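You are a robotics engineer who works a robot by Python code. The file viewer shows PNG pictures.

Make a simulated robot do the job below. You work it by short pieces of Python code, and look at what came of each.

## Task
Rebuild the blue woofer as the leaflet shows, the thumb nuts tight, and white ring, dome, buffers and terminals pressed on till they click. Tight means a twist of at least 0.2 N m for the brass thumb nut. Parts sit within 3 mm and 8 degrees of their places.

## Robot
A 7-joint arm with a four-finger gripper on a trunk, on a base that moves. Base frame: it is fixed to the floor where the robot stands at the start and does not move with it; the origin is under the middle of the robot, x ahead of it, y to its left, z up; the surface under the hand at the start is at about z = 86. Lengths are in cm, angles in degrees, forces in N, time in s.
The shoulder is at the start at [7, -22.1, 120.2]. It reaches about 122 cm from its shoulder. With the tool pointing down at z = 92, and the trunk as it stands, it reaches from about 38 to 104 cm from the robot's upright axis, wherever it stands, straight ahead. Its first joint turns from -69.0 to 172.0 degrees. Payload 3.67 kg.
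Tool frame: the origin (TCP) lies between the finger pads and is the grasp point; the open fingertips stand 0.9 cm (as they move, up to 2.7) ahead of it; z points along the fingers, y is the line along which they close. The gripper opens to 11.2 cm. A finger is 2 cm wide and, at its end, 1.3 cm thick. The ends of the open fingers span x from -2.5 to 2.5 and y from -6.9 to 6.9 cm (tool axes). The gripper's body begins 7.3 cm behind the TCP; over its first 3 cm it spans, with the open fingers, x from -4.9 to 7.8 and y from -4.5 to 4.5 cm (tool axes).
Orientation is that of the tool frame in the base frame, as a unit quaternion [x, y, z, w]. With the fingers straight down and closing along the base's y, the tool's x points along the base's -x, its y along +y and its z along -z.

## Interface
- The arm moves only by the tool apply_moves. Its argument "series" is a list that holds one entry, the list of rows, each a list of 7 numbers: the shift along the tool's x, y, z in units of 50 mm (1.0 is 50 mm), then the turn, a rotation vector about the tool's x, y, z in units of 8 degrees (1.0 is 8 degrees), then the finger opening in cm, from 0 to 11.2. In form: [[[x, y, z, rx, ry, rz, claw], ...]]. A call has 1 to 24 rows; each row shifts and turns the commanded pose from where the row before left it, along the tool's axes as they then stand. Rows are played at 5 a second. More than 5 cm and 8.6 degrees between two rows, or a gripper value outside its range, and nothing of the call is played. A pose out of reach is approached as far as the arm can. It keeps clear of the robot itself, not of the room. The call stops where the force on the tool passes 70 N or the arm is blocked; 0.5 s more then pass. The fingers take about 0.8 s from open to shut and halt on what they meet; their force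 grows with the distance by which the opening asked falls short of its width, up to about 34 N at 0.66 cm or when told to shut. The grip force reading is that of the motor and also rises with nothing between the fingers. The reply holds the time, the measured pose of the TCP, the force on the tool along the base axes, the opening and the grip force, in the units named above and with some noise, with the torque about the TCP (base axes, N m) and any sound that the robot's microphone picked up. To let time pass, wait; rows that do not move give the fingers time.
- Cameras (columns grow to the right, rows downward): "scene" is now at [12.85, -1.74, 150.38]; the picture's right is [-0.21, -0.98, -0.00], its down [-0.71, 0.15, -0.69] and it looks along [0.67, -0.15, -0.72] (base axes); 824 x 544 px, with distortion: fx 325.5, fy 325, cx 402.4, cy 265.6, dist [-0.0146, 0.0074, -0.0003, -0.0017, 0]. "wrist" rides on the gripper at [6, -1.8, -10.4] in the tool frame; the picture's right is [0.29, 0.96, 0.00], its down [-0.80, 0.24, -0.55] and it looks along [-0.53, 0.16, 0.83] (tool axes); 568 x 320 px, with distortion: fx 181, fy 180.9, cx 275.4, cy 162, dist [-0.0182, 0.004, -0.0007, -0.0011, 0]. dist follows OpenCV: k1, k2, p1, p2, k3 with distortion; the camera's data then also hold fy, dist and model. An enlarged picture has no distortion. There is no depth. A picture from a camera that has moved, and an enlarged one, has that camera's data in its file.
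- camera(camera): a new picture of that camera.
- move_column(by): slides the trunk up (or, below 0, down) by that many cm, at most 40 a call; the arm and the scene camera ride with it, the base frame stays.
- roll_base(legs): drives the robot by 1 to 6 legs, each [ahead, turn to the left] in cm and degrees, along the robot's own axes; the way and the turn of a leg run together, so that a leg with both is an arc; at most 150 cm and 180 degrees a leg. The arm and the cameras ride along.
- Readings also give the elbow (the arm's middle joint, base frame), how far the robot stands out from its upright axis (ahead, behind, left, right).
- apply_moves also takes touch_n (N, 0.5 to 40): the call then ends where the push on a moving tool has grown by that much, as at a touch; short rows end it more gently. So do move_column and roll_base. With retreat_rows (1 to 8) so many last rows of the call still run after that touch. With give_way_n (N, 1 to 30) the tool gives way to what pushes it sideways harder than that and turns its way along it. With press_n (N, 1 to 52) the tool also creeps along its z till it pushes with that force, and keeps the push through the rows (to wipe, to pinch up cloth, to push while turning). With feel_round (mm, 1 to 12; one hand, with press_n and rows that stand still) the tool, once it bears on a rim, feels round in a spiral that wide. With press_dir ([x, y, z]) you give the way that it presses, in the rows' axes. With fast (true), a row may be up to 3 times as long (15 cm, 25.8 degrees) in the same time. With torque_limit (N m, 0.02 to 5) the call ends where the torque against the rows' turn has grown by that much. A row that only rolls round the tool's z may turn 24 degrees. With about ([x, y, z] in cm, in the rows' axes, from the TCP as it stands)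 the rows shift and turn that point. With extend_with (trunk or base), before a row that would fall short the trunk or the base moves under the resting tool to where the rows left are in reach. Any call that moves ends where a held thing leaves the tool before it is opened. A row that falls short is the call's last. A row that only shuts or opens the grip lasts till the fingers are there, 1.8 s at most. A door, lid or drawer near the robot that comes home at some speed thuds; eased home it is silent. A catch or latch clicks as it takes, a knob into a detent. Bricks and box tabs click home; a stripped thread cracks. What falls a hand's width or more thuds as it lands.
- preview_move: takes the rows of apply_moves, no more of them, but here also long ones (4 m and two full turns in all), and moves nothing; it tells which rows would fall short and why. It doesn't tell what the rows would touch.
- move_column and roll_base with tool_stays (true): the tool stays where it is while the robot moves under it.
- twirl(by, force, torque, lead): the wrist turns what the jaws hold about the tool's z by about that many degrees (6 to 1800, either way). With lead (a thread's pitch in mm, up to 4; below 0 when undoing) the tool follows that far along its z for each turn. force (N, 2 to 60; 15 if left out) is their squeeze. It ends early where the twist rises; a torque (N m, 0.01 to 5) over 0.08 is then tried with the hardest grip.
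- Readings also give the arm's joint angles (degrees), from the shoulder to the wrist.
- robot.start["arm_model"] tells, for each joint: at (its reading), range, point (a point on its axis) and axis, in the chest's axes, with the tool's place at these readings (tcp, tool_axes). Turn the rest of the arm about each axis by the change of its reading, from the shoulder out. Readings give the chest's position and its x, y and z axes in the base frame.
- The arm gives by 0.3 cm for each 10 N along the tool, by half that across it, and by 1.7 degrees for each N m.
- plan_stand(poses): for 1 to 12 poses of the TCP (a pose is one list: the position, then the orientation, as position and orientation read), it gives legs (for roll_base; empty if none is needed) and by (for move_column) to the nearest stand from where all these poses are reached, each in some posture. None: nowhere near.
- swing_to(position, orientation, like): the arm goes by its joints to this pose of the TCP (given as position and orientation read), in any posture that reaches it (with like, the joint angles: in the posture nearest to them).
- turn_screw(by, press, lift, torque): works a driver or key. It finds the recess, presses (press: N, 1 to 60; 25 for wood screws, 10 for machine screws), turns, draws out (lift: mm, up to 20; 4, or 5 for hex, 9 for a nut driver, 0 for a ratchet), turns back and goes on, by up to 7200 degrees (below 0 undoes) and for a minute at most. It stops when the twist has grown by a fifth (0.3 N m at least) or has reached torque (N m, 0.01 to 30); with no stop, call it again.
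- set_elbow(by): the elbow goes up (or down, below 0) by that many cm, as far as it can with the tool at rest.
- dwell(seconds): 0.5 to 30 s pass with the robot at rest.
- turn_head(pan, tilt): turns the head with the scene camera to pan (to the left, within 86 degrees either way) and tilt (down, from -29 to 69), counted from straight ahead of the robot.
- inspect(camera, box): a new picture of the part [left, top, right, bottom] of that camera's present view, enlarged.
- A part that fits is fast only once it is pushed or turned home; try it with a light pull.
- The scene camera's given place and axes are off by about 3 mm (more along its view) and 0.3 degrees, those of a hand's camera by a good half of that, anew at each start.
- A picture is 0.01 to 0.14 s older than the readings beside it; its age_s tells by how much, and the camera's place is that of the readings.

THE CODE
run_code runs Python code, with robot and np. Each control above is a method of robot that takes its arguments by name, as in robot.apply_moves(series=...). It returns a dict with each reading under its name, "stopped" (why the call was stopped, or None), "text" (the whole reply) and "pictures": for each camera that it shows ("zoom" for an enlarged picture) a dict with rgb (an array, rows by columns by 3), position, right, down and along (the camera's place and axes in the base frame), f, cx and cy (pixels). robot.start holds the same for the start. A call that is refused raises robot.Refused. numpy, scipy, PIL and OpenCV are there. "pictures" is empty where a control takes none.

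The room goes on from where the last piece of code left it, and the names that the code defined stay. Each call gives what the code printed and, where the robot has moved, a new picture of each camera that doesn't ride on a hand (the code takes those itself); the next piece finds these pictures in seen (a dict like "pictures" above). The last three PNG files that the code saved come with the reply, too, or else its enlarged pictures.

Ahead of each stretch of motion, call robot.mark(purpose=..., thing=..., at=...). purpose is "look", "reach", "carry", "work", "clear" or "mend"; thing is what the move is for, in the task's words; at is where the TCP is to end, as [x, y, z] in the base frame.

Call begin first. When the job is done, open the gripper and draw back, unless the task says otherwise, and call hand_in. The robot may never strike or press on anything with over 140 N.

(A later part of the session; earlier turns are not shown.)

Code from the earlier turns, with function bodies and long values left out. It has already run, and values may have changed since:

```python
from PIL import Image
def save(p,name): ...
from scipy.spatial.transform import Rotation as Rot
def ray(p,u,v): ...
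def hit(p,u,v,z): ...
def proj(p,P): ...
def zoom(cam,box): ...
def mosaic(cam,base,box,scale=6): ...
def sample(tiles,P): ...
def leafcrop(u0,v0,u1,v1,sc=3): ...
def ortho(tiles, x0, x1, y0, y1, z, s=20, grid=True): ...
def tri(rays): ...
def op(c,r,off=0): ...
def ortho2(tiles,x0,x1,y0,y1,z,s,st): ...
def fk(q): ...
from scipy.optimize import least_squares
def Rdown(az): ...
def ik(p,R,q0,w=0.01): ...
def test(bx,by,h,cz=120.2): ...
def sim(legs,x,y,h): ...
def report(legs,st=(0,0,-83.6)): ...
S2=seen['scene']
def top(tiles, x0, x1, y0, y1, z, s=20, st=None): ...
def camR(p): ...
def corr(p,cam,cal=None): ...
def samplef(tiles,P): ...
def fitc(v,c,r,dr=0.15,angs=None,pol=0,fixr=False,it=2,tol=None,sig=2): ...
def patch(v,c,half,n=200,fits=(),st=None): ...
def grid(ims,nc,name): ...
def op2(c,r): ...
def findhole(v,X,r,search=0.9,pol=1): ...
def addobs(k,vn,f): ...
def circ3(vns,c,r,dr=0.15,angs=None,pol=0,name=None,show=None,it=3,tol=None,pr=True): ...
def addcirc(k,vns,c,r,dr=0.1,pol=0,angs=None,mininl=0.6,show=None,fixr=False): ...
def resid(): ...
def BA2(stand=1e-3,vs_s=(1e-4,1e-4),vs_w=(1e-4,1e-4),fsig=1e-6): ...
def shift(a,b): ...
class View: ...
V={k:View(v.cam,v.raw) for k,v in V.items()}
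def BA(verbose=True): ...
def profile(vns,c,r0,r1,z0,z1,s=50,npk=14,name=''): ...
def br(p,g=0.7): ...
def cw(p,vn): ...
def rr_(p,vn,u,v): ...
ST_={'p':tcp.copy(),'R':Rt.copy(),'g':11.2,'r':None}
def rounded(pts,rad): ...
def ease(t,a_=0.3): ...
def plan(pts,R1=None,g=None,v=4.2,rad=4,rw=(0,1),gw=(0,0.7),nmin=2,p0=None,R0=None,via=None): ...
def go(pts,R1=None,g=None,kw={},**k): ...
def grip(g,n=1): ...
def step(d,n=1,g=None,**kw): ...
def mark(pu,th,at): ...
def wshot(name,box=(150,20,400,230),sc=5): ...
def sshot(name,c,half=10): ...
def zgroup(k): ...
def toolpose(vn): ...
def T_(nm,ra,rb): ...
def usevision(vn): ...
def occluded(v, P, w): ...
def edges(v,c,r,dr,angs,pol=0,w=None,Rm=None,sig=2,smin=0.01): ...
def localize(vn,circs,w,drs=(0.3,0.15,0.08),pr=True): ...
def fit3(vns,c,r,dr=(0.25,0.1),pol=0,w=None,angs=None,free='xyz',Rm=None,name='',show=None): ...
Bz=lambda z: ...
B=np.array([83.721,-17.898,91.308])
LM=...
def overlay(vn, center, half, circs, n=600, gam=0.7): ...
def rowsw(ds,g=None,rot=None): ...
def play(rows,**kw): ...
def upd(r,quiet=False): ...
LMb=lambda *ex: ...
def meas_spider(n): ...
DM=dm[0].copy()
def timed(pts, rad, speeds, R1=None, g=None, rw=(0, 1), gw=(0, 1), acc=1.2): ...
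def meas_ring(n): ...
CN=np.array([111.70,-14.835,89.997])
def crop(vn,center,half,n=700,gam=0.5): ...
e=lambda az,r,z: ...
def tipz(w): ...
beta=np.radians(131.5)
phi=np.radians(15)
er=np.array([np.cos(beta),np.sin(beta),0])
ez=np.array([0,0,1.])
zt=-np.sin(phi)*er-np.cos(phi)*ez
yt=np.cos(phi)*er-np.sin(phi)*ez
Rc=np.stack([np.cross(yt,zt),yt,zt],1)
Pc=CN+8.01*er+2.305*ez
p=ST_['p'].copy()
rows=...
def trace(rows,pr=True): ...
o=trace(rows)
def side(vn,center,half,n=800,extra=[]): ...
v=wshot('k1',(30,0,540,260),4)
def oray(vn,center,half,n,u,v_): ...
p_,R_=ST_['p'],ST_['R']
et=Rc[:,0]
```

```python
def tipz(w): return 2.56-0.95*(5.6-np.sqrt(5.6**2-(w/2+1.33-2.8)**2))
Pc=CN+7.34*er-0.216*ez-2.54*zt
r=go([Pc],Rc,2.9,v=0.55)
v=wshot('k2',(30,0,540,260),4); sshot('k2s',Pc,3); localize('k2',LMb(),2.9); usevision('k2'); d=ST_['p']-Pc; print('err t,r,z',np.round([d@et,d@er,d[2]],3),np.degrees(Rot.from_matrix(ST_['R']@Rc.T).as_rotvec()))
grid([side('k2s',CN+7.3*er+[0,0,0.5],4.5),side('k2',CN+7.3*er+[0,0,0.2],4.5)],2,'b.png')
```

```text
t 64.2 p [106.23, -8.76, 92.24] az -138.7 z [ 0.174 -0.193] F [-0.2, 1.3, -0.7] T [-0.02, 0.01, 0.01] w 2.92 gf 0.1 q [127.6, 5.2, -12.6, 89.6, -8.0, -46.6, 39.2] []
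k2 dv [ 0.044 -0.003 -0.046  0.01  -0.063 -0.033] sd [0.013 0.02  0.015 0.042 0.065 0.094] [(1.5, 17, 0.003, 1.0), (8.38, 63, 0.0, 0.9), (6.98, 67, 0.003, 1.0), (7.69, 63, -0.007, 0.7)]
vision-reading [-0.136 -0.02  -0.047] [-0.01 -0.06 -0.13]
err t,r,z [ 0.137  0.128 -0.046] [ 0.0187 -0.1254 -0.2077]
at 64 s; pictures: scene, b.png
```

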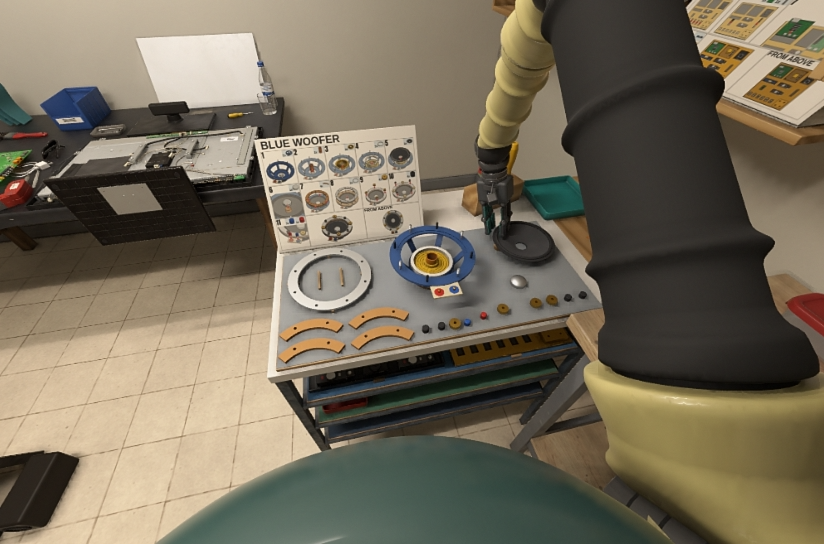

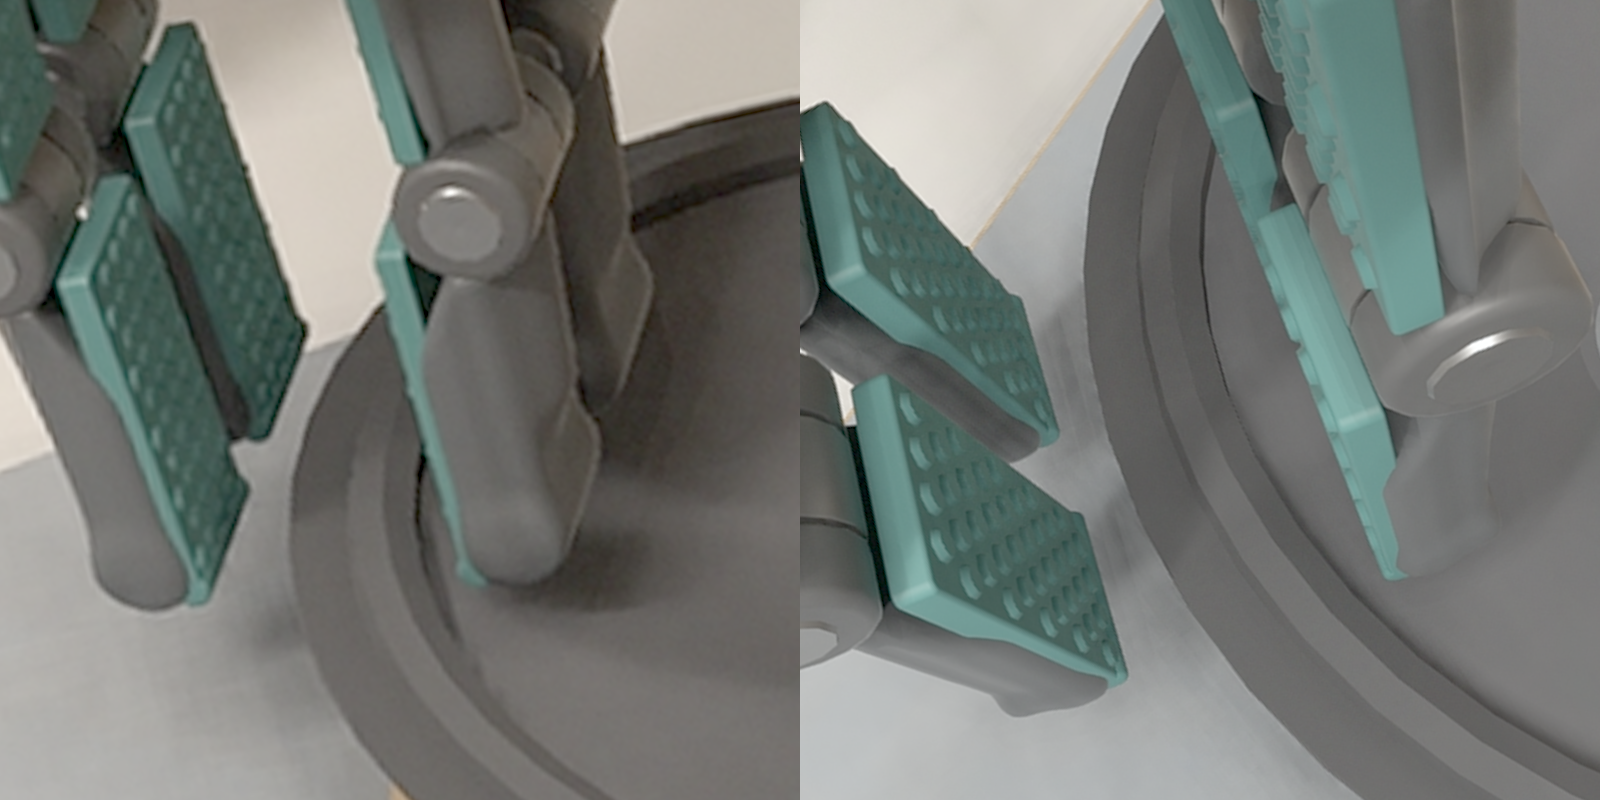

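```python
r=play(rowsw([-0.09*er-0.09*et+[0,0,0.0]],g=2.5)+[[0,0,0,0,0,0,2.1],[0,0,0,0,0,0,1.55],[0,0,0,0,0,0,1.55]])
v=wshot('k3',(30,0,540,260),4); sshot('k3s',Pc,3); sshot('k3t',CN,9)
grid([side('k3s',CN+7.3*er+[0,0,0.5],4.5),side('k3',CN+7.3*er+[0,0,0.2],4.5)],2,'b.png')
f=fit3(['k3t'],CN,8.38,dr=(0.3,0.08),free='xyzt',name='lip',angs=np.arange(-40,100,3).tolist()+np.arange(160,320,3).tolist())
```

```text
t 65.4 p [106.42, -8.96, 92.16] az -138.8 z [ 0.171 -0.194] F [0.2, 1.1, 0.7] T [-0.08, -0.01, -0.04] w 1.92 gf 13.6 q [127.6, 5.4, -12.7, 89.6, -8.1, -46.7, 39.0] ['mean force: [-0.04, 0.12, 0.01]']
lip [111.491 -15.078  90.215] r 8.380 ('n', array([-0.    ,  0.0017,  1.    ])) n [101] inl 0.73
at 65 s; pictures: scene, b.png
```

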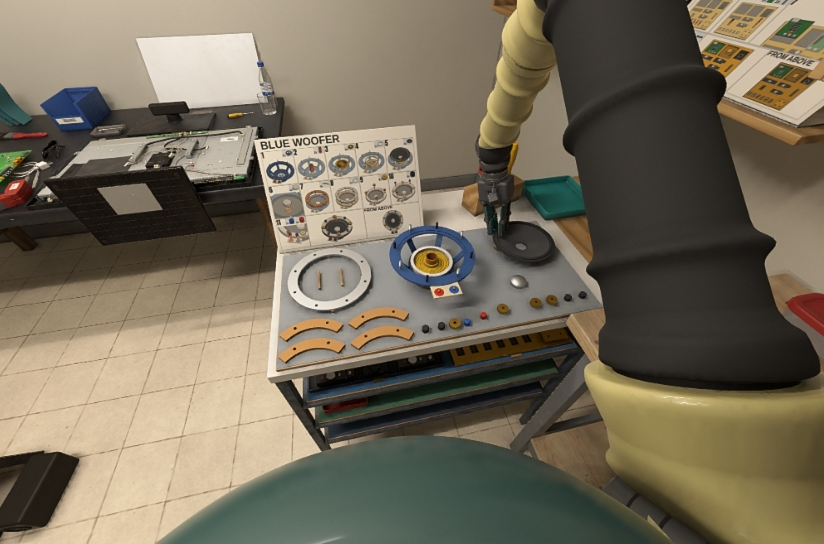

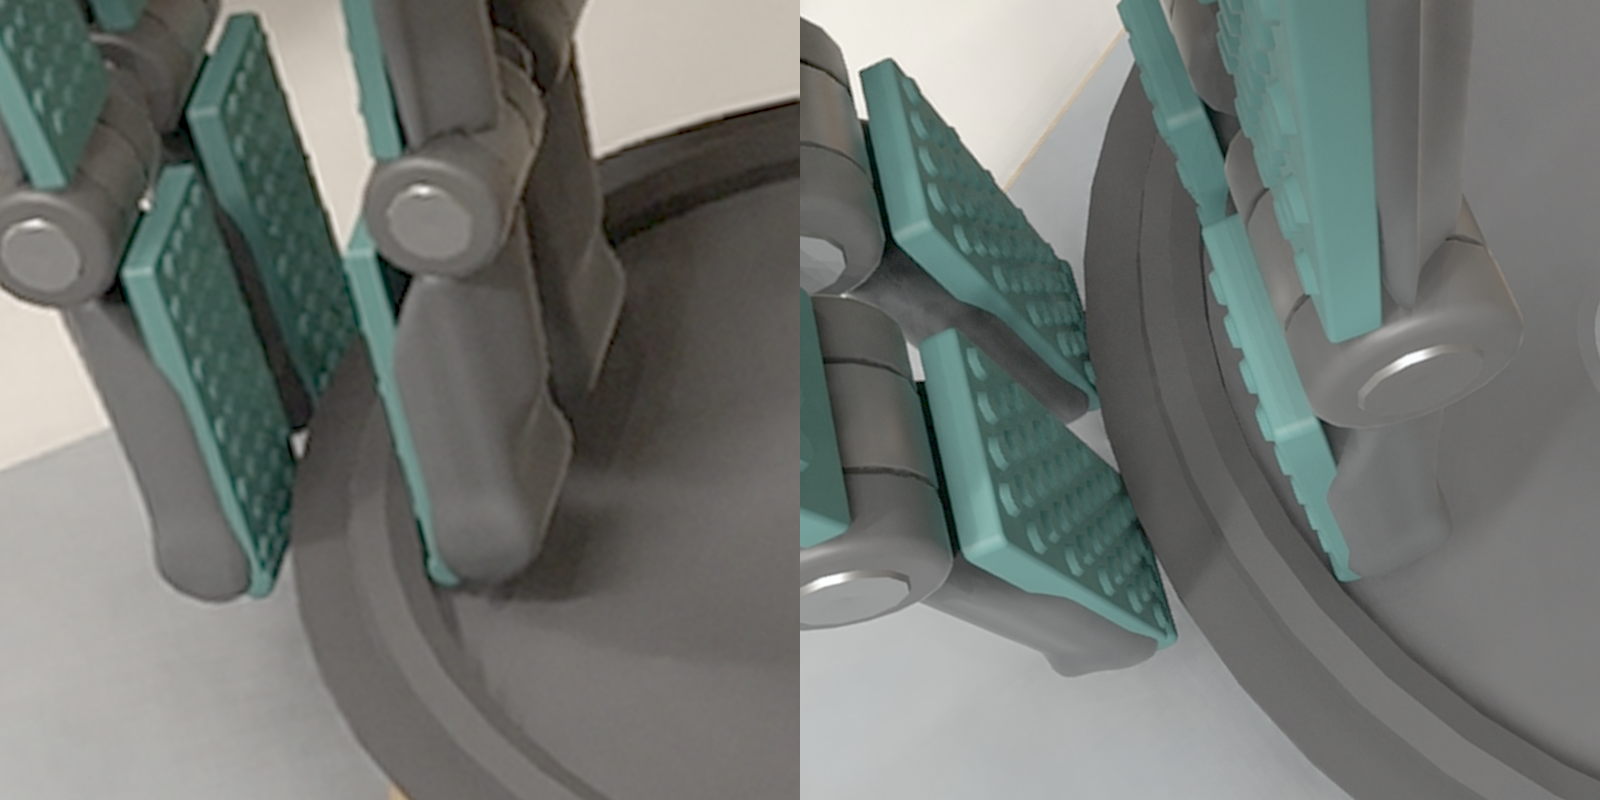

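```python
def fitbody(vns,c,Rm,circs,w,drs=(0.25,0.12,0.06),name='',pr=True):
    # coaxial circles (dz,r,pol) about an axis with pose (c,Rm)
    c=np.array(c,float)
    for dr in drs:
        E=[]
        for vn in vns:
            o,R=V[vn].pose()
            for dz,r_,pol in circs:
                d,X=edges(V[vn],c+dz*Rm[:,2],r_,dr,np.arange(0,360,max(3,min(10,15/r_))),pol,w,Rm); E.append((o,d@R.T,dz,r_))
        def f(x):
            n=Rot.from_rotvec([x[3],x[4],0]).as_matrix()@Rm[:,2]; out=[]
            for o,d,dz,r_ in E:
                c_=x[:3]+dz*n; out.append(np.linalg.norm(o+d*(((c_-o)@n)/(d@n))[:,None]-c_,axis=1)-r_)
            return np.concatenate(out)
        x=least_squares(f,np.r_[c,0,0],loss='soft_l1',f_scale=0.015).x; s=least_squares(f,x,loss='cauchy',f_scale=0.015)
        c=s.x[:3].copy(); Rm=Rot.from_rotvec([s.x[3],s.x[4],0]).as_matrix()@Rm
    if pr: print(name,c.round(3),'n',Rm[:,2].round(4),[len(e_[1]) for e_ in E],'inl %.2f'%np.mean(abs(s.fun)<0.025))
    return c,Rm
CONE=[(0,8.38,0),(0.253,6.98,0),(0.253,7.69,0),(-2.30,1.495,0)]
def inhand(vn,guess,circs,w,name=''):
    p_,R_=toolpose(vn); c,Rm=fitbody([vn],p_+R_@guess[0],R_@guess[1],circs,w,name=name); g=(R_.T@(c-p_),R_.T@Rm); print('  in tool',g[0].round(3),g[1][:,2].round(4)); return g
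gc0=inhand('k3',(Rc.T@(CN-Pc),Rc.T),CONE,1.92,'cone')
mark('carry','cone',B*[1,1,0]+8.0*er+[0,0,97.6])
r=go([ST_['p']+[0,0,1.6]],Rc,v=0.7)
v=wshot('k4',(30,0,400,260),4); gc1=inhand('k4',gc0,CONE,1.92,'cone')
sshot('k4s',Pc,3); grid([side('k4s',CN+7.3*er+[0,0,2],4.5),side('k4',CN+7.3*er+[0,0,1.8],4.5)],2,'b.png')
```

```text
cone [111.737 -14.784  89.973] n [-0.0014 -0.0037  1.    ] [54, 56, 55, 30] inl 0.84
  in tool [-0.024 -7.136  4.171] [ 0.0025 -0.2604 -0.9655]
t 66.5 p [106.53, -8.87, 93.89] az -138.8 z [ 0.17  -0.193] F [0.6, -0.5, -0.1] T [0.01, 0.0, -0.04] w 1.92 gf 13.5 q [128.9, 5.3, -12.8, 89.7, -8.0, -47.8, 38.7] []
cone [111.764 -14.727  91.607] n [ 0.0002 -0.0039  1.    ] [53, 56, 51, 30] inl 0.88
  in tool [-0.023 -7.138  4.177] [ 0.0024 -0.26   -0.9656]
at 67 s; pictures: scene, b.png
```

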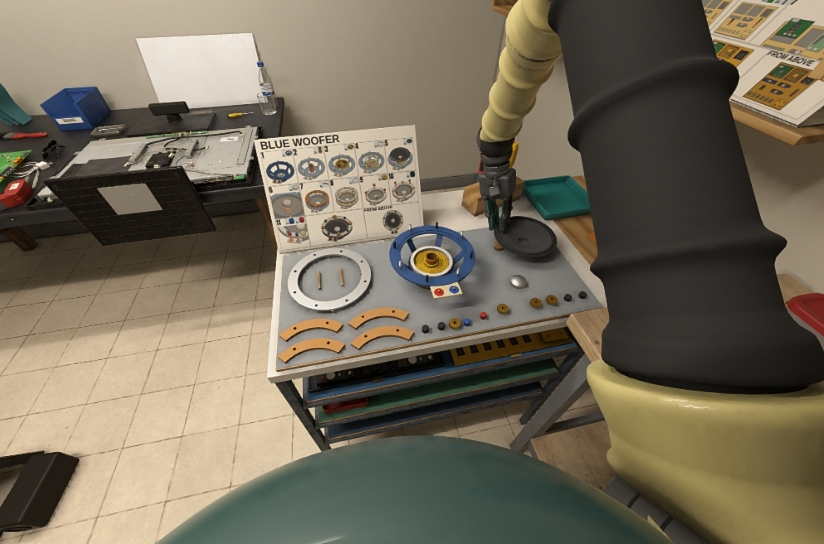

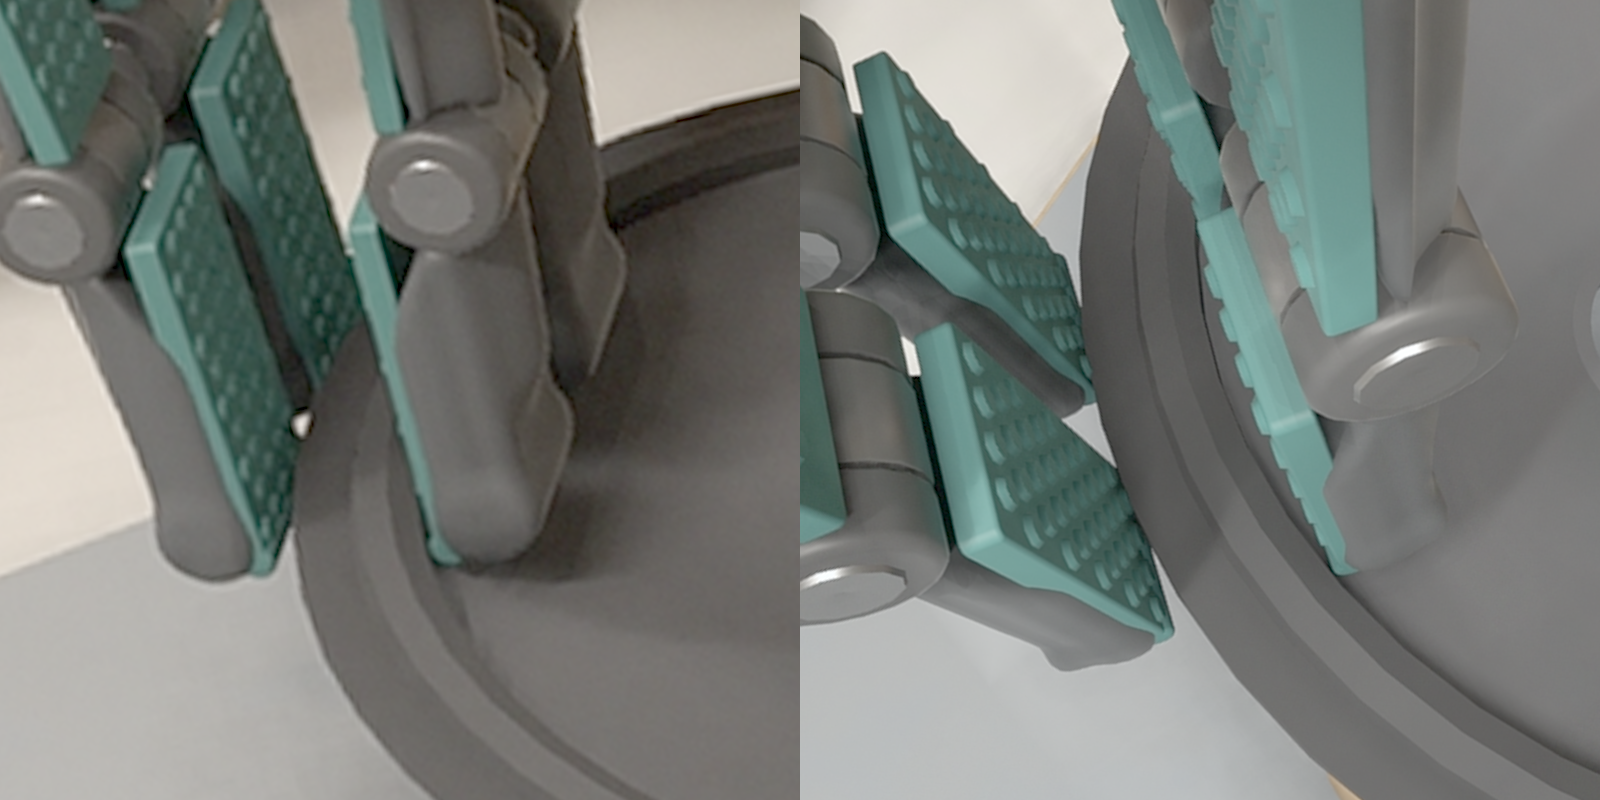

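```python
for k in ('conehole','conelip','ridge1','ridge2'): LM.pop(k)
off=Rc@gc1[0]; print(off)
T1=Bz(97.1)-off; p=ST_['p'].copy()
rows=timed([[p[0],p[1],104],[T1[0],T1[1],104],T1],[7,3.3],[(0,2),(5,3.2),(-9,3.2),(-3,1.6),(-0.01,1.2)],Rc,acc=0.8)
print(len(rows)); r=play(rows)
def meas_cone(n):
    v=wshot(n,(30,0,540,260),4); sshot(n+'s',Bz(96),11)
    g=inhand(n,gc1,CONE,1.92,'cone(nominal)')
    localize(n,LMb('cupout','win','wout','ledge','recess'),1.92); usevision(n); p_,R_=ST_['p'],ST_['R']
    c,Rm=fitbody([n,n+'s'],p_+R_@g[0],R_@g[1],CONE,1.92,drs=(0.12,0.06),name='cone')
    print('lip err',(c-B).round(3),'neck err',(c-2.6*Rm[:,2]-B).round(3)); save(v.full,'a.png'); save(zoom('scene',[375,205,495,295]),'b.png'); return c,Rm
c,Rm=meas_cone('k5')
```

```text
[ 5.3023 -5.9582 -2.187 ]
17
t 70.2 p [78.44, -12.01, 99.29] az -138.3 z [ 0.171 -0.194] F [-0.2, 0.4, -0.4] T [0.0, -0.02, -0.01] w 1.92 gf 12.9 q [138.4, -11.1, 2.3, 99.5, -2.8, -50.4, 55.5] []
cone(nominal) [ 83.701 -17.964  97.175] n [ 0.001  -0.0022  1.    ] [54, 56, 53, 30] inl 0.89
  in tool [-0.028 -7.137  4.177] [ 0.0026 -0.2604 -0.9655]
k5 dv [-0.07  -0.037  0.023 -0.087 -0.041  0.024] sd [0.006 0.012 0.007 0.034 0.008 0.01 ] [(10.37, 39, -0.008, 0.6), (0.35, 24, 0.006, 1.0), (0.35, 5, 0.007, 1.0), (0.35, 24, 0.012, 1.0), (0.33, 24, 0.002, 1.0), (0.33, 24, -0.0, 1.0), (0.33, 24, -0.002, 1.0), (np.float64(7.98), 40, 0.001, 0.9), (np.float64(10.39), 40, 0.0, 1.0), (1.97, 28, 0.003, 0.5)]
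vision-reading [ 0.015 -0.12   0.071] [0.03 0.02 0.2 ]
cone [ 83.774 -18.002  97.155] n [0.0001 0.0002 1.    ] [53, 56, 54, 30, 114, 114, 102, 36] inl 0.84
lip err [ 0.053 -0.104  5.847] neck err [ 0.053 -0.104  3.247]
at 70 s; pictures: scene, a.png, b.png
```

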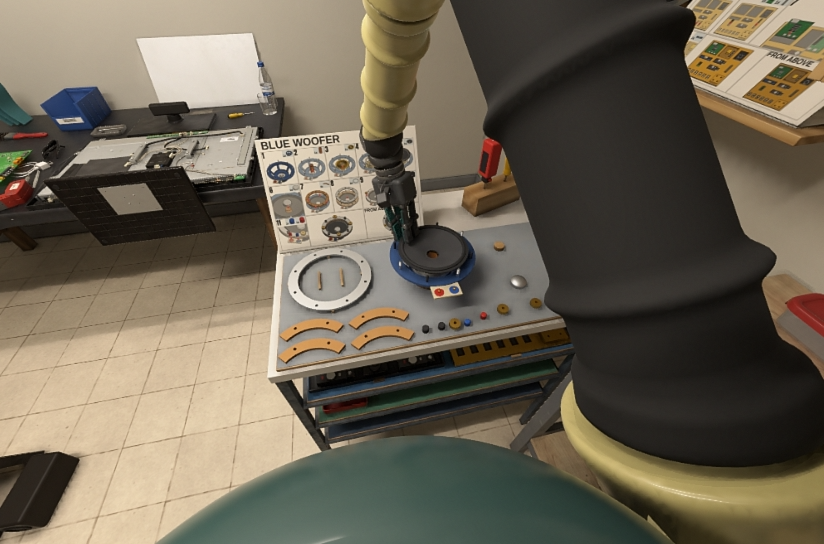

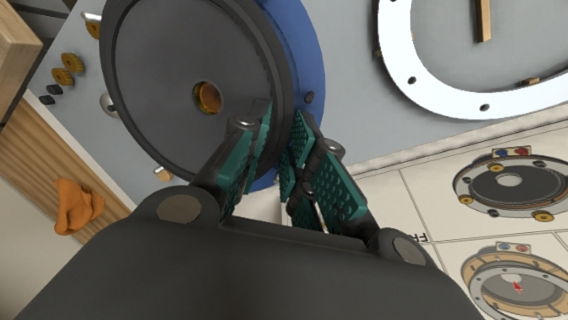

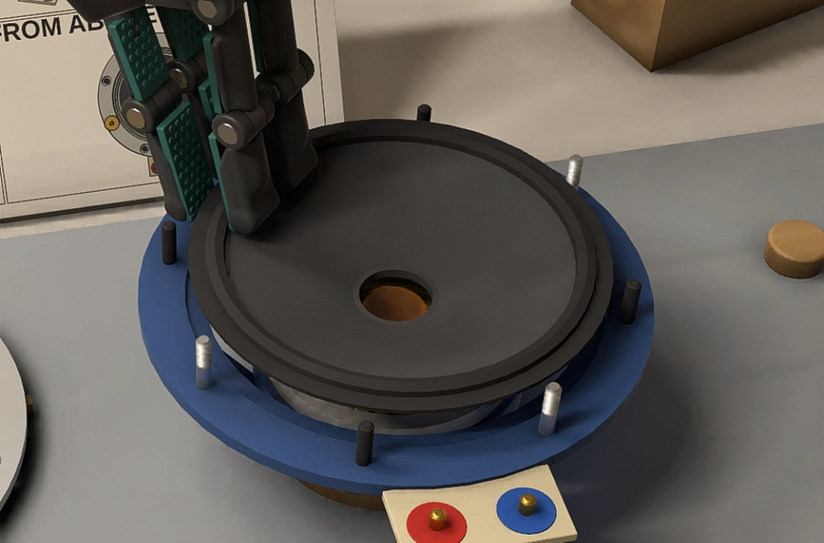

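```python
r=play(rowsw([[-0.03,0.05,-0.2],[-0.025,0.035,-0.18]]))
c,Rm=meas_cone('k6')
```

```text
t 70.9 p [78.51, -11.96, 98.93] az -138.4 z [ 0.171 -0.194] F [0.0, -0.1, -0.2] T [0.02, 0.02, 0.01] w 1.92 gf 12.6 q [138.1, -11.2, 2.3, 99.3, -2.7, -50.2, 55.5] []
cone(nominal) [ 83.745 -17.935  96.762] n [ 0.0015 -0.0033  1.    ] [54, 56, 55, 30] inl 0.89
  in tool [-0.028 -7.136  4.175] [ 0.0025 -0.2606 -0.9654]
k6 dv [ 0.052  0.048 -0.018  0.025 -0.065 -0.032] sd [0.005 0.01  0.006 0.029 0.008 0.008] [(10.37, 43, 0.005, 0.7), (0.35, 24, 0.005, 1.0), (0.35, 24, 0.009, 1.0), (0.33, 24, 0.002, 1.0), (0.33, 24, 0.001, 1.0), (0.33, 24, -0.003, 1.0), (np.float64(7.98), 39, 0.002, 0.9), (np.float64(10.39), 40, -0.001, 1.0), (1.97, 32, 0.022, 0.4)]
vision-reading [-0.028  0.027  0.023] [-0.06  0.03  0.04]
cone [ 83.726 -17.883  96.796] n [ 0.001  -0.0009  1.    ] [54, 56, 53, 30, 115, 112, 97, 36] inl 0.83
lip err [0.005 0.015 5.488] neck err [0.002 0.017 2.888]
at 71 s; pictures: scene, a.png, b.png
```

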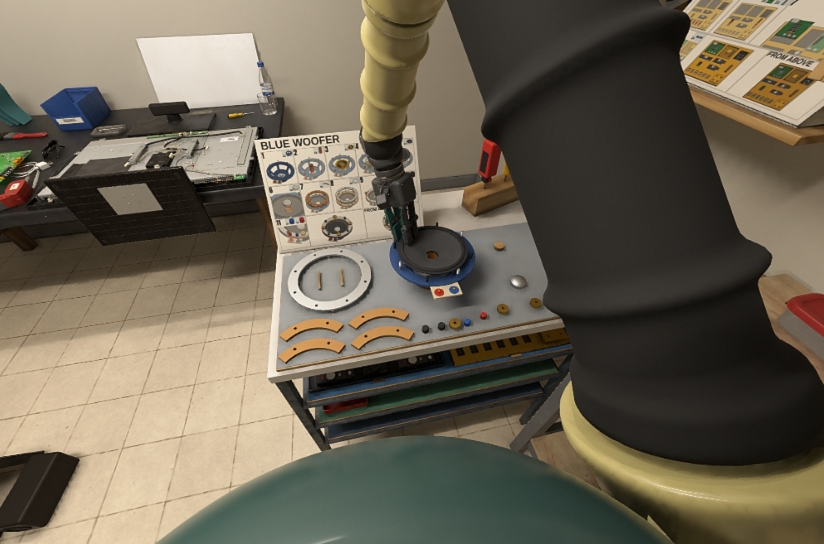

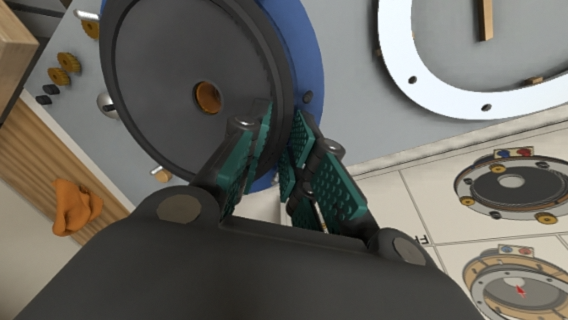

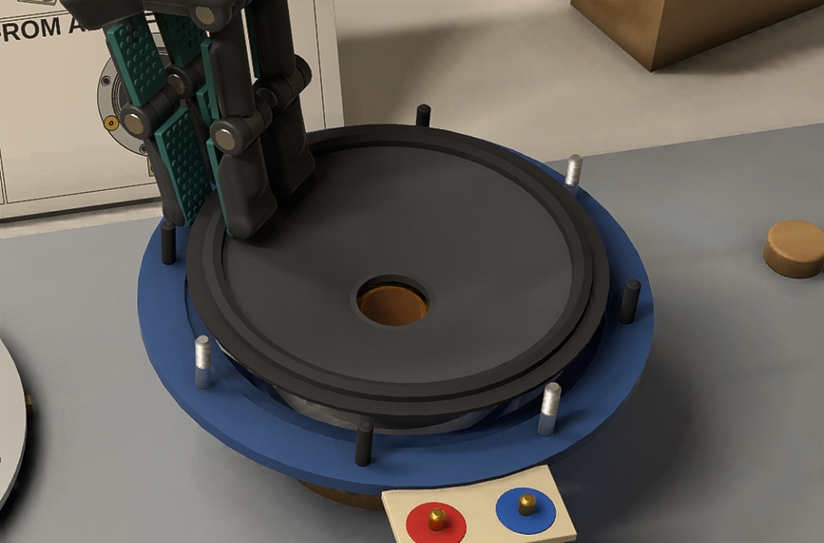

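```python
r=play(rowsw([[0,0,-0.17]]*5),touch_n=4)
c,Rm=meas_cone('k7')
sshot('k7z',ST_['p']+[0,0,-2],3); Image.fromarray(side('k7z',Bz(95.6)+7.8*er,4.5)).save('a.png')
```

```text
t 72.4 p [78.57, -11.97, 98.1] az -138.4 z [ 0.171 -0.194] F [0.6, -0.7, -0.7] T [0.01, 0.02, 0.02] w 1.92 gf 13.3 q [137.4, -11.2, 2.2, 99.2, -2.7, -49.6, 55.6] []
cone(nominal) [ 83.757 -17.708  95.945] n [ 0.0015 -0.0024  1.    ] [54, 56, 54, 30] inl 0.82
  in tool [-0.028 -7.136  4.185] [ 0.0026 -0.2596 -0.9657]
k7 dv [-0.029 -0.065 -0.035  0.017 -0.103 -0.047] sd [0.004 0.009 0.004 0.024 0.007 0.006] [(10.37, 43, 0.004, 0.9), (0.35, 24, 0.009, 1.0), (0.35, 24, 0.011, 1.0), (0.33, 24, 0.002, 1.0), (0.33, 24, -0.002, 1.0), (0.33, 24, 0.0, 1.0), (np.float64(7.98), 37, 0.003, 0.9), (np.float64(10.39), 38, -0.002, 1.0), (1.97, 32, 0.012, 0.5)]
vision-reading [-0.012  0.092  0.041] [-0.03  0.01  0.05]
cone [ 83.761 -17.803  95.979] n [ 0.0008 -0.0014  1.    ] [54, 56, 53, 30, 114, 112, 98, 36] inl 0.82
lip err [0.04  0.095 4.671] neck err [0.037 0.098 2.071]
at 72 s; pictures: scene, b.png, a.png
```

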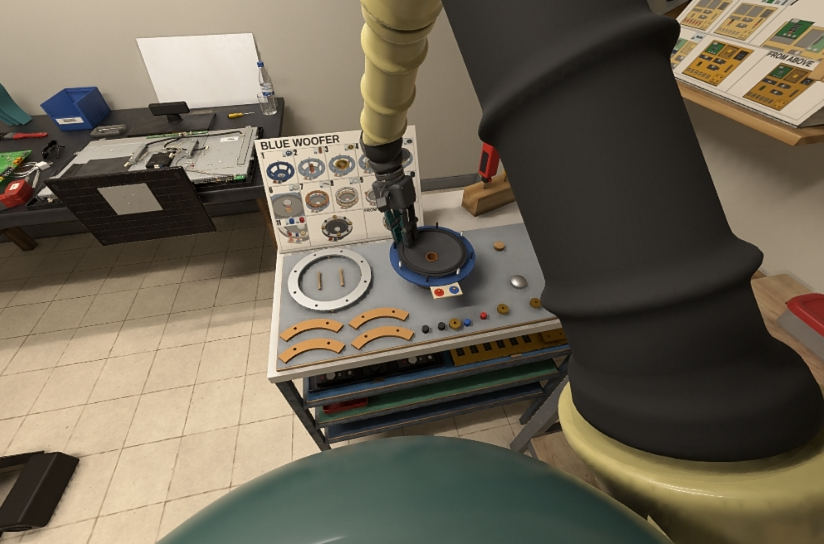

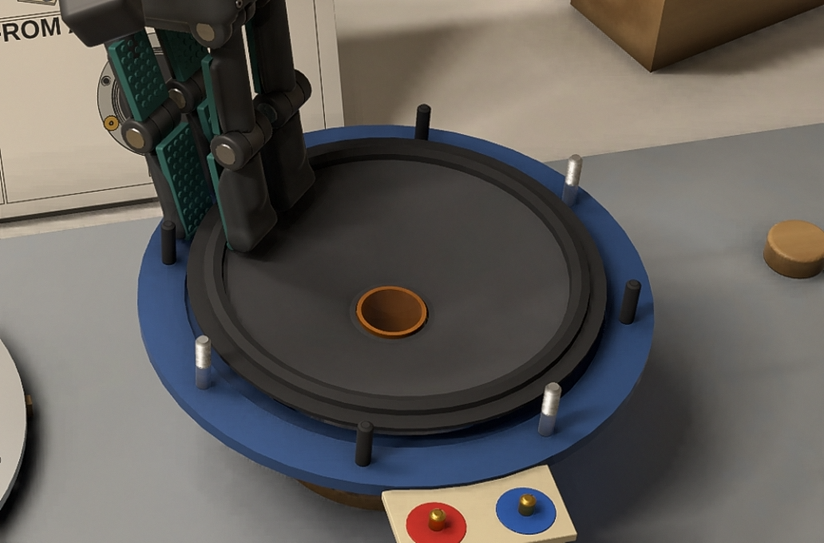

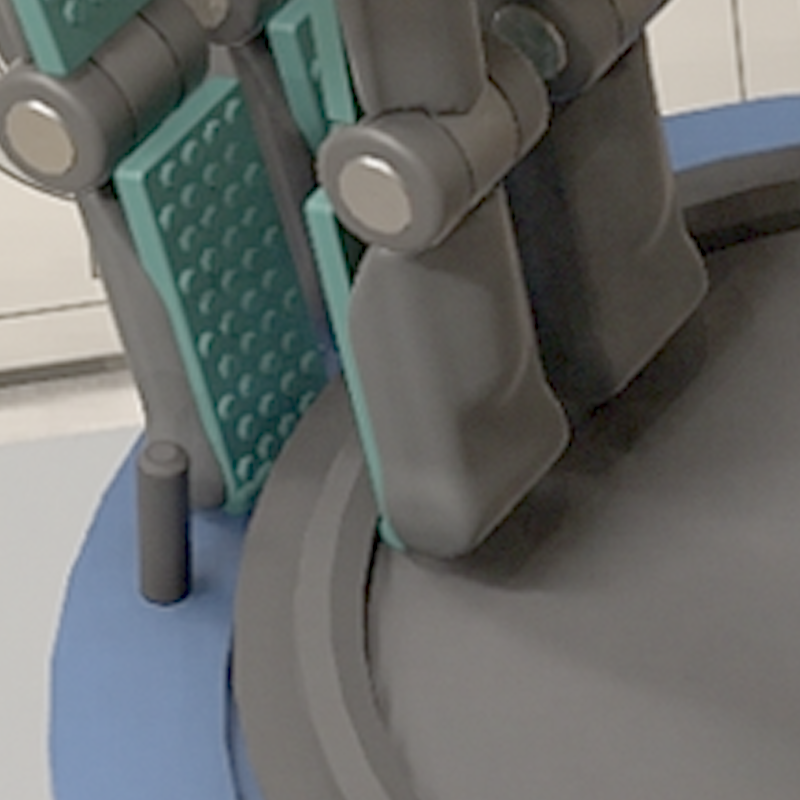

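```python
r=play(rowsw([[-0.03,-0.08,-0.1]]))
sshot('t',Bz(96),11); p_,R_=ST_['p'],ST_['R']
f=fit3(['t'],[c[0]-0.03,c[1]-0.08,c[2]-0.1],8.38,dr=(0.15,0.06),free='xy',name='lip',angs=np.arange(-60,100,3)); print(f[0]-B)
v=wshot('k8',(30,0,540,260),4); localize('k8',LMb('cupout','win','wout','ledge','recess'),1.92,pr=False); usevision('k8')
c,Rm=fitbody(['k8','t'],f[0],Rm,CONE,1.92,drs=(0.12,0.06),name='cone'); print('lip err',(c-B).round(3))
if np.linalg.norm((c-B)[:2])<0.075:
    mark('clear','cone',ST_['p']+[0,0,6])
    r=grip(2.6)
    v=wshot('k9',(30,0,540,260),4); sshot('k9s',Bz(96),11); localize('k9',LMb('cupout','win','wout','ledge','recess'),2.6,pr=False)
    c,Rm=fitbody(['k9','k9s'],Bz(95.07),np.eye(3),CONE,2.6,name='cone'); print('lip err',(c-B).round(3))
save(zoom('scene',[375,205,495,295]),'b.png')
```

```text
t 73.1 p [78.39, -11.96, 98.05] az -138.4 z [ 0.171 -0.194] F [-1.1, -0.6, 0.6] T [-0.02, 0.03, 0.03] w 1.92 gf 12.6 q [137.3, -11.3, 2.2, 99.3, -2.7, -49.4, 55.6] []
lip [ 83.66  -17.864  95.879] r 8.380  n [54] inl 0.89
[-0.0611  0.0336  4.5707]
vision-reading [-0.081  0.013  0.011] [ 0.   -0.01  0.05]
cone [ 83.652 -17.87   95.878] n [ 0.     -0.0011  1.    ] [54, 56, 51, 30, 114, 111, 106, 36] inl 0.82
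lip err [-0.069  0.028  4.57 ]
t 73.6 p [78.27, -11.94, 98.17] az -138.3 z [ 0.171 -0.192] F [-0.6, -1.7, 4.3] T [0.01, 0.03, 0.01] w 2.61 gf 0.0 q [137.4, -11.2, 2.2, 99.3, -2.7, -49.5, 55.6] ['mean force: [0.35, -0.89, 2.77]']
cone [ 83.703 -17.885  95.108] n [ 0.0006 -0.001   1.    ] [63, 72, 62, 23, 112, 112, 99, 26] inl 0.80
lip err [-0.018  0.013  3.8  ]
at 74 s; pictures: scene, b.png
```

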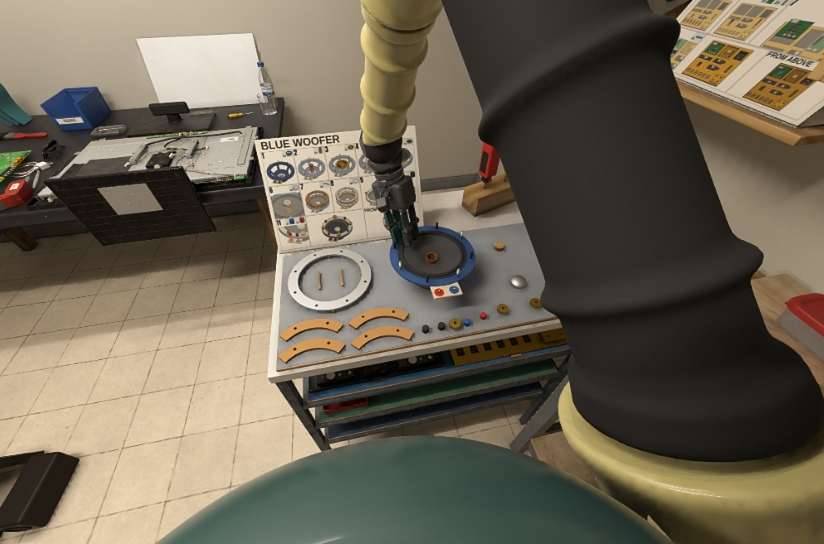

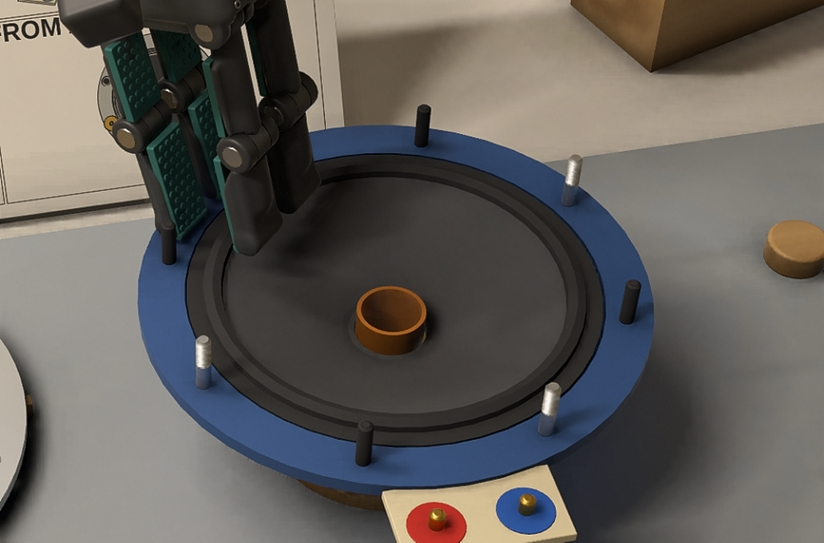

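```python
usevision('k9'); print(ST_['p'])
for k in ('cupout','win','wout','ledge'): LM.pop(k)
LM['ridge1']=(c+[0,0,0.253],6.98,0); LM['ridge2']=(c+[0,0,0.253],7.69,0); CSEAT=c.copy()
ims=[]; coil=fit3(['k9','k9s'],Bz(93.9),1.238,dr=(0.1,0.06),pol=1,w=2.6,name='coil top',show=ims); print(coil[0]-B)
p=ST_['p'].copy(); Pd=np.array([DM[0],DM[1],90.40])
mark('reach','dome',Pd)
rows=timed([[p[0],p[1],103],[Pd[0],Pd[1],103],Pd+[0,0,1.3]],[2.5,6],[(0,1.5),(4,2.5),(9,4.2),(-9,4.2),(-0.01,1.5)],Rdown(-150),5.2,rw=(0.2,0.8),gw=(0.3,0.75))
o=trace(rows,False); assert all((z>98.2) or i<3 or (a_>11.5) for i,(z,a_,b_) in enumerate(o))
r=play(rows)
v=wshot('d1',(30,0,540,260),4); sshot('d1s',DM,3); localize('d1',LMb(),5.2); usevision('d1'); print(ST_['p']-Pd)
save(v.full,'a.png'); grid([overlay('d1s',DM+[0,0,1],4.5,[],800),overlay('d1',DM,3.5,[(DM,1.966)],800)],2,'b.png')
sshot('t',Bz(95),11); save(zoom('scene',[375,205,495,295]),'c.png')
```

```text
vision-reading [0.041 0.026 0.079] [-0.01  0.06  0.03]
[ 78.3461 -11.914   98.1804]
coil top [ 83.679 -17.885  93.927] r 1.238  n [64, 90] inl 0.97
[-0.0425  0.0134  2.6193]
t 77.2 p [104.39, -26.93, 91.57] az -150.0 z [ 0.002 -0.001] F [-0.4, -0.9, 0.2] T [0.0, -0.01, 0.01] w 5.21 gf 0.1 q [142.5, 14.9, -14.9, 120.7, -7.1, -19.7, 42.6] []
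d1 dv [-0.001 -0.077 -0.057  0.042  0.057  0.034] sd [0.017 0.018 0.006 0.069 0.049 0.033] [(10.37, 14, 0.003, 1.0), (0.33, 24, 0.007, 1.0), (0.33, 24, 0.006, 1.0), (1.97, 36, 0.001, 0.8)]
vision-reading [ 0.09  -0.006 -0.116] [-0.06  0.11  0.11]
[ 0.1444 -0.0788  1.1452]
at 77 s; pictures: scene, a.png, b.png, c.png
```

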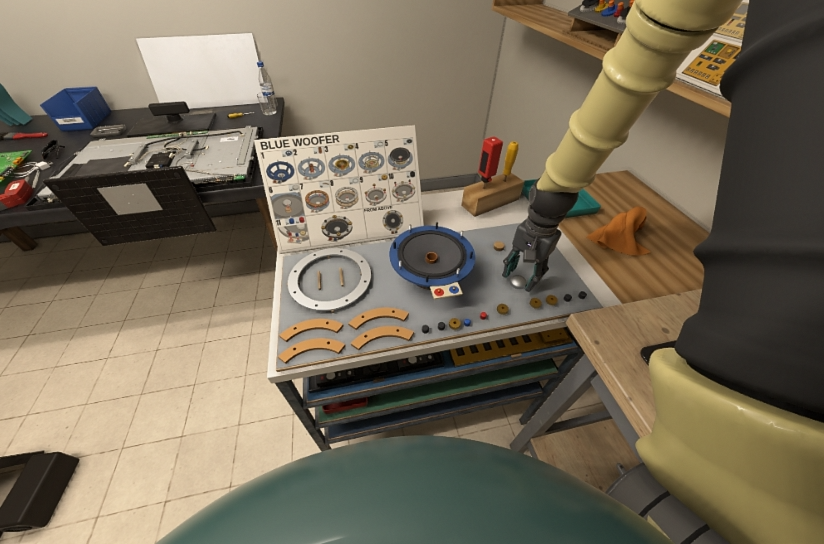

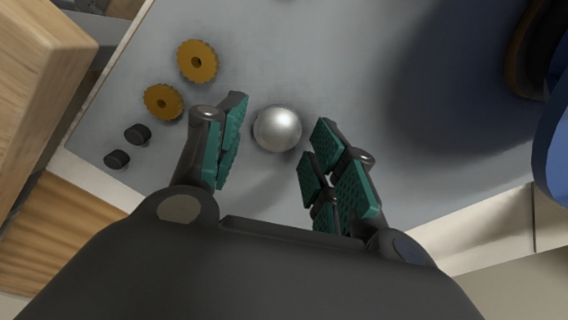

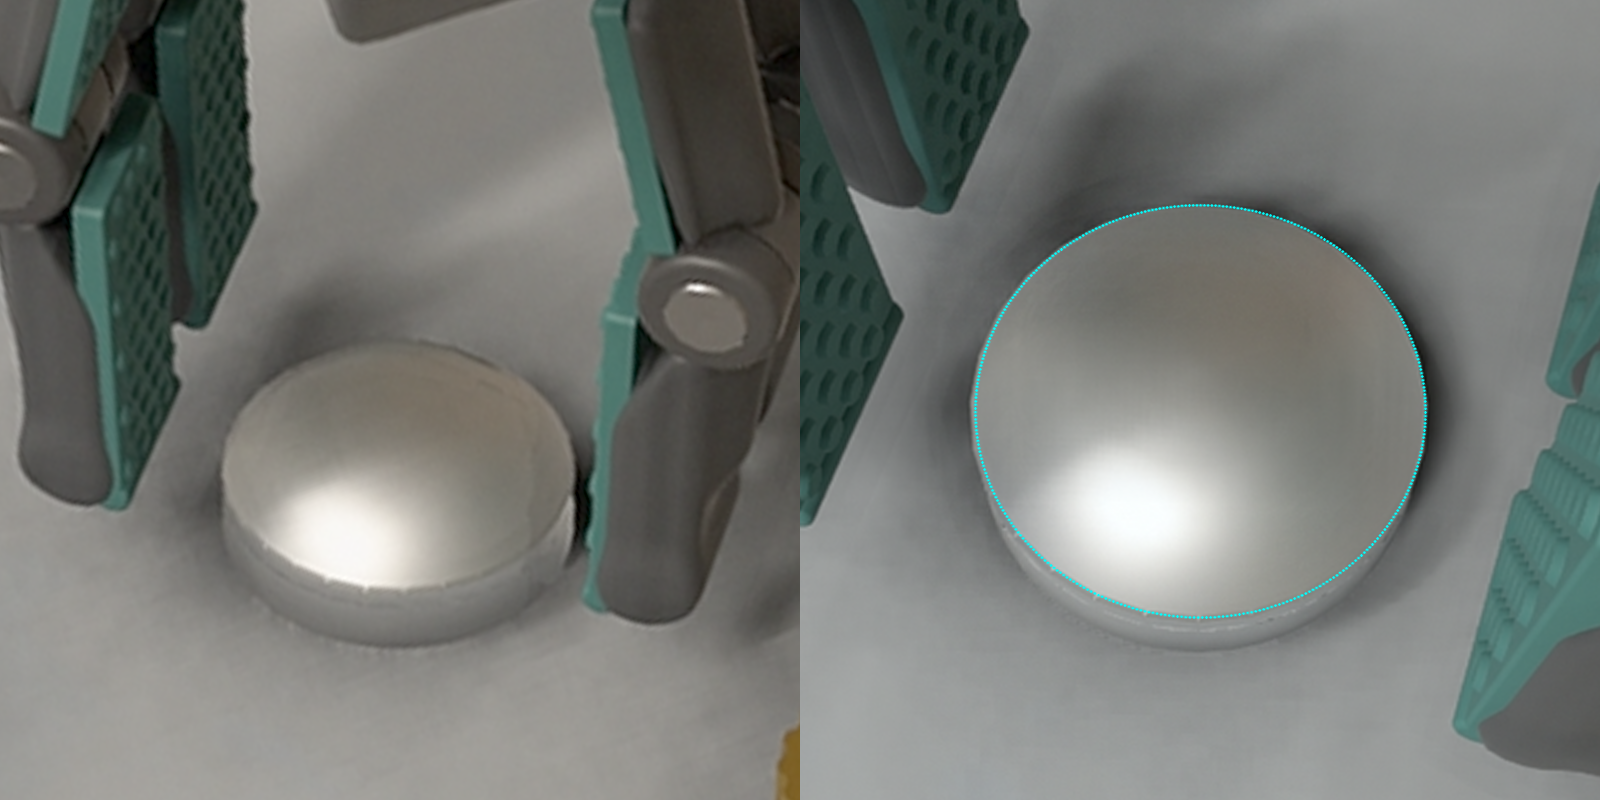

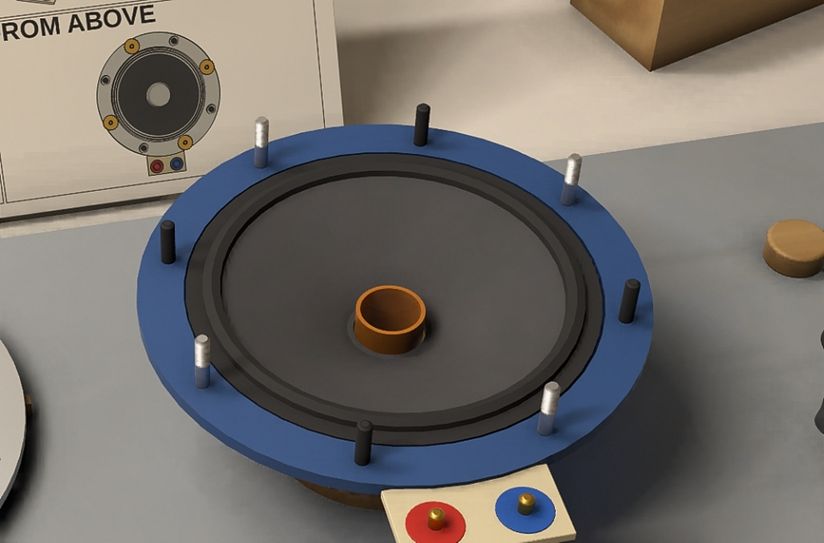

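```python
Pd[2]=90.34
r=go([Pd],Rdown(-150),4.6,v=0.55)
v=wshot('d2',(30,0,540,260),4); localize('d2',LMb(),4.6,pr=False); usevision('d2'); d=Pd-ST_['p']; print(-d)
r=play(rowsw([d if np.linalg.norm(d)>0.08 else [0,0,0]],g=4.2)+[[0,0,0,0,0,0,3.3]]*2)
v=wshot('d3',(30,0,540,260),4); sshot('d3s',DM,3); localize('d3',LMb('dome'),3.8,pr=False); usevision('d3'); print(ST_['p']-Pd)
f=fit3(['d3','d3s'],DM,1.966,dr=(0.15,0.06),w=3.8,name='dome'); gd=ST_['R'].T@(f[0]-ST_['p']); print(gd)
grid([overlay('d3s',DM+[0,0,0.5],4,[(f[0],1.966)],800),overlay('d3',DM,3.5,[(f[0],1.966)],800)],2,'b.png')
```

```text
t 78.3 p [104.06, -26.71, 90.34] az -150.0 z [-0.002 -0.001] F [-0.2, 0.8, 0.5] T [-0.03, -0.02, -0.05] w 4.63 gf 0.0 q [141.1, 14.9, -14.4, 120.5, -6.9, -18.6, 42.7] []
vision-reading [-0.118  0.016 -0.005] [-0.14 -0.07  0.02]
[-0.1628  0.0096 -0.0051]
t 79.6 p [104.29, -26.89, 90.38] az -150.3 z [-0.001  0.002] F [-0.3, -0.3, -1.0] T [-0.03, -0.03, 0.02] w 3.85 gf 19.6 q [141.3, 15.1, -14.7, 120.5, -6.8, -18.4, 42.7] ['mean force: [-0.01, 0.37, -0.12]']
vision-reading [0.053 0.007 0.063] [ 0.19  0.07 -0.13]
[ 0.0779 -0.0531  0.0746]
dome [104.311 -26.724  88.311] r 1.966  n [58, 88] inl 0.64
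[-0.0302 -0.0019  2.1037]
at 80 s; pictures: scene, b.png
```

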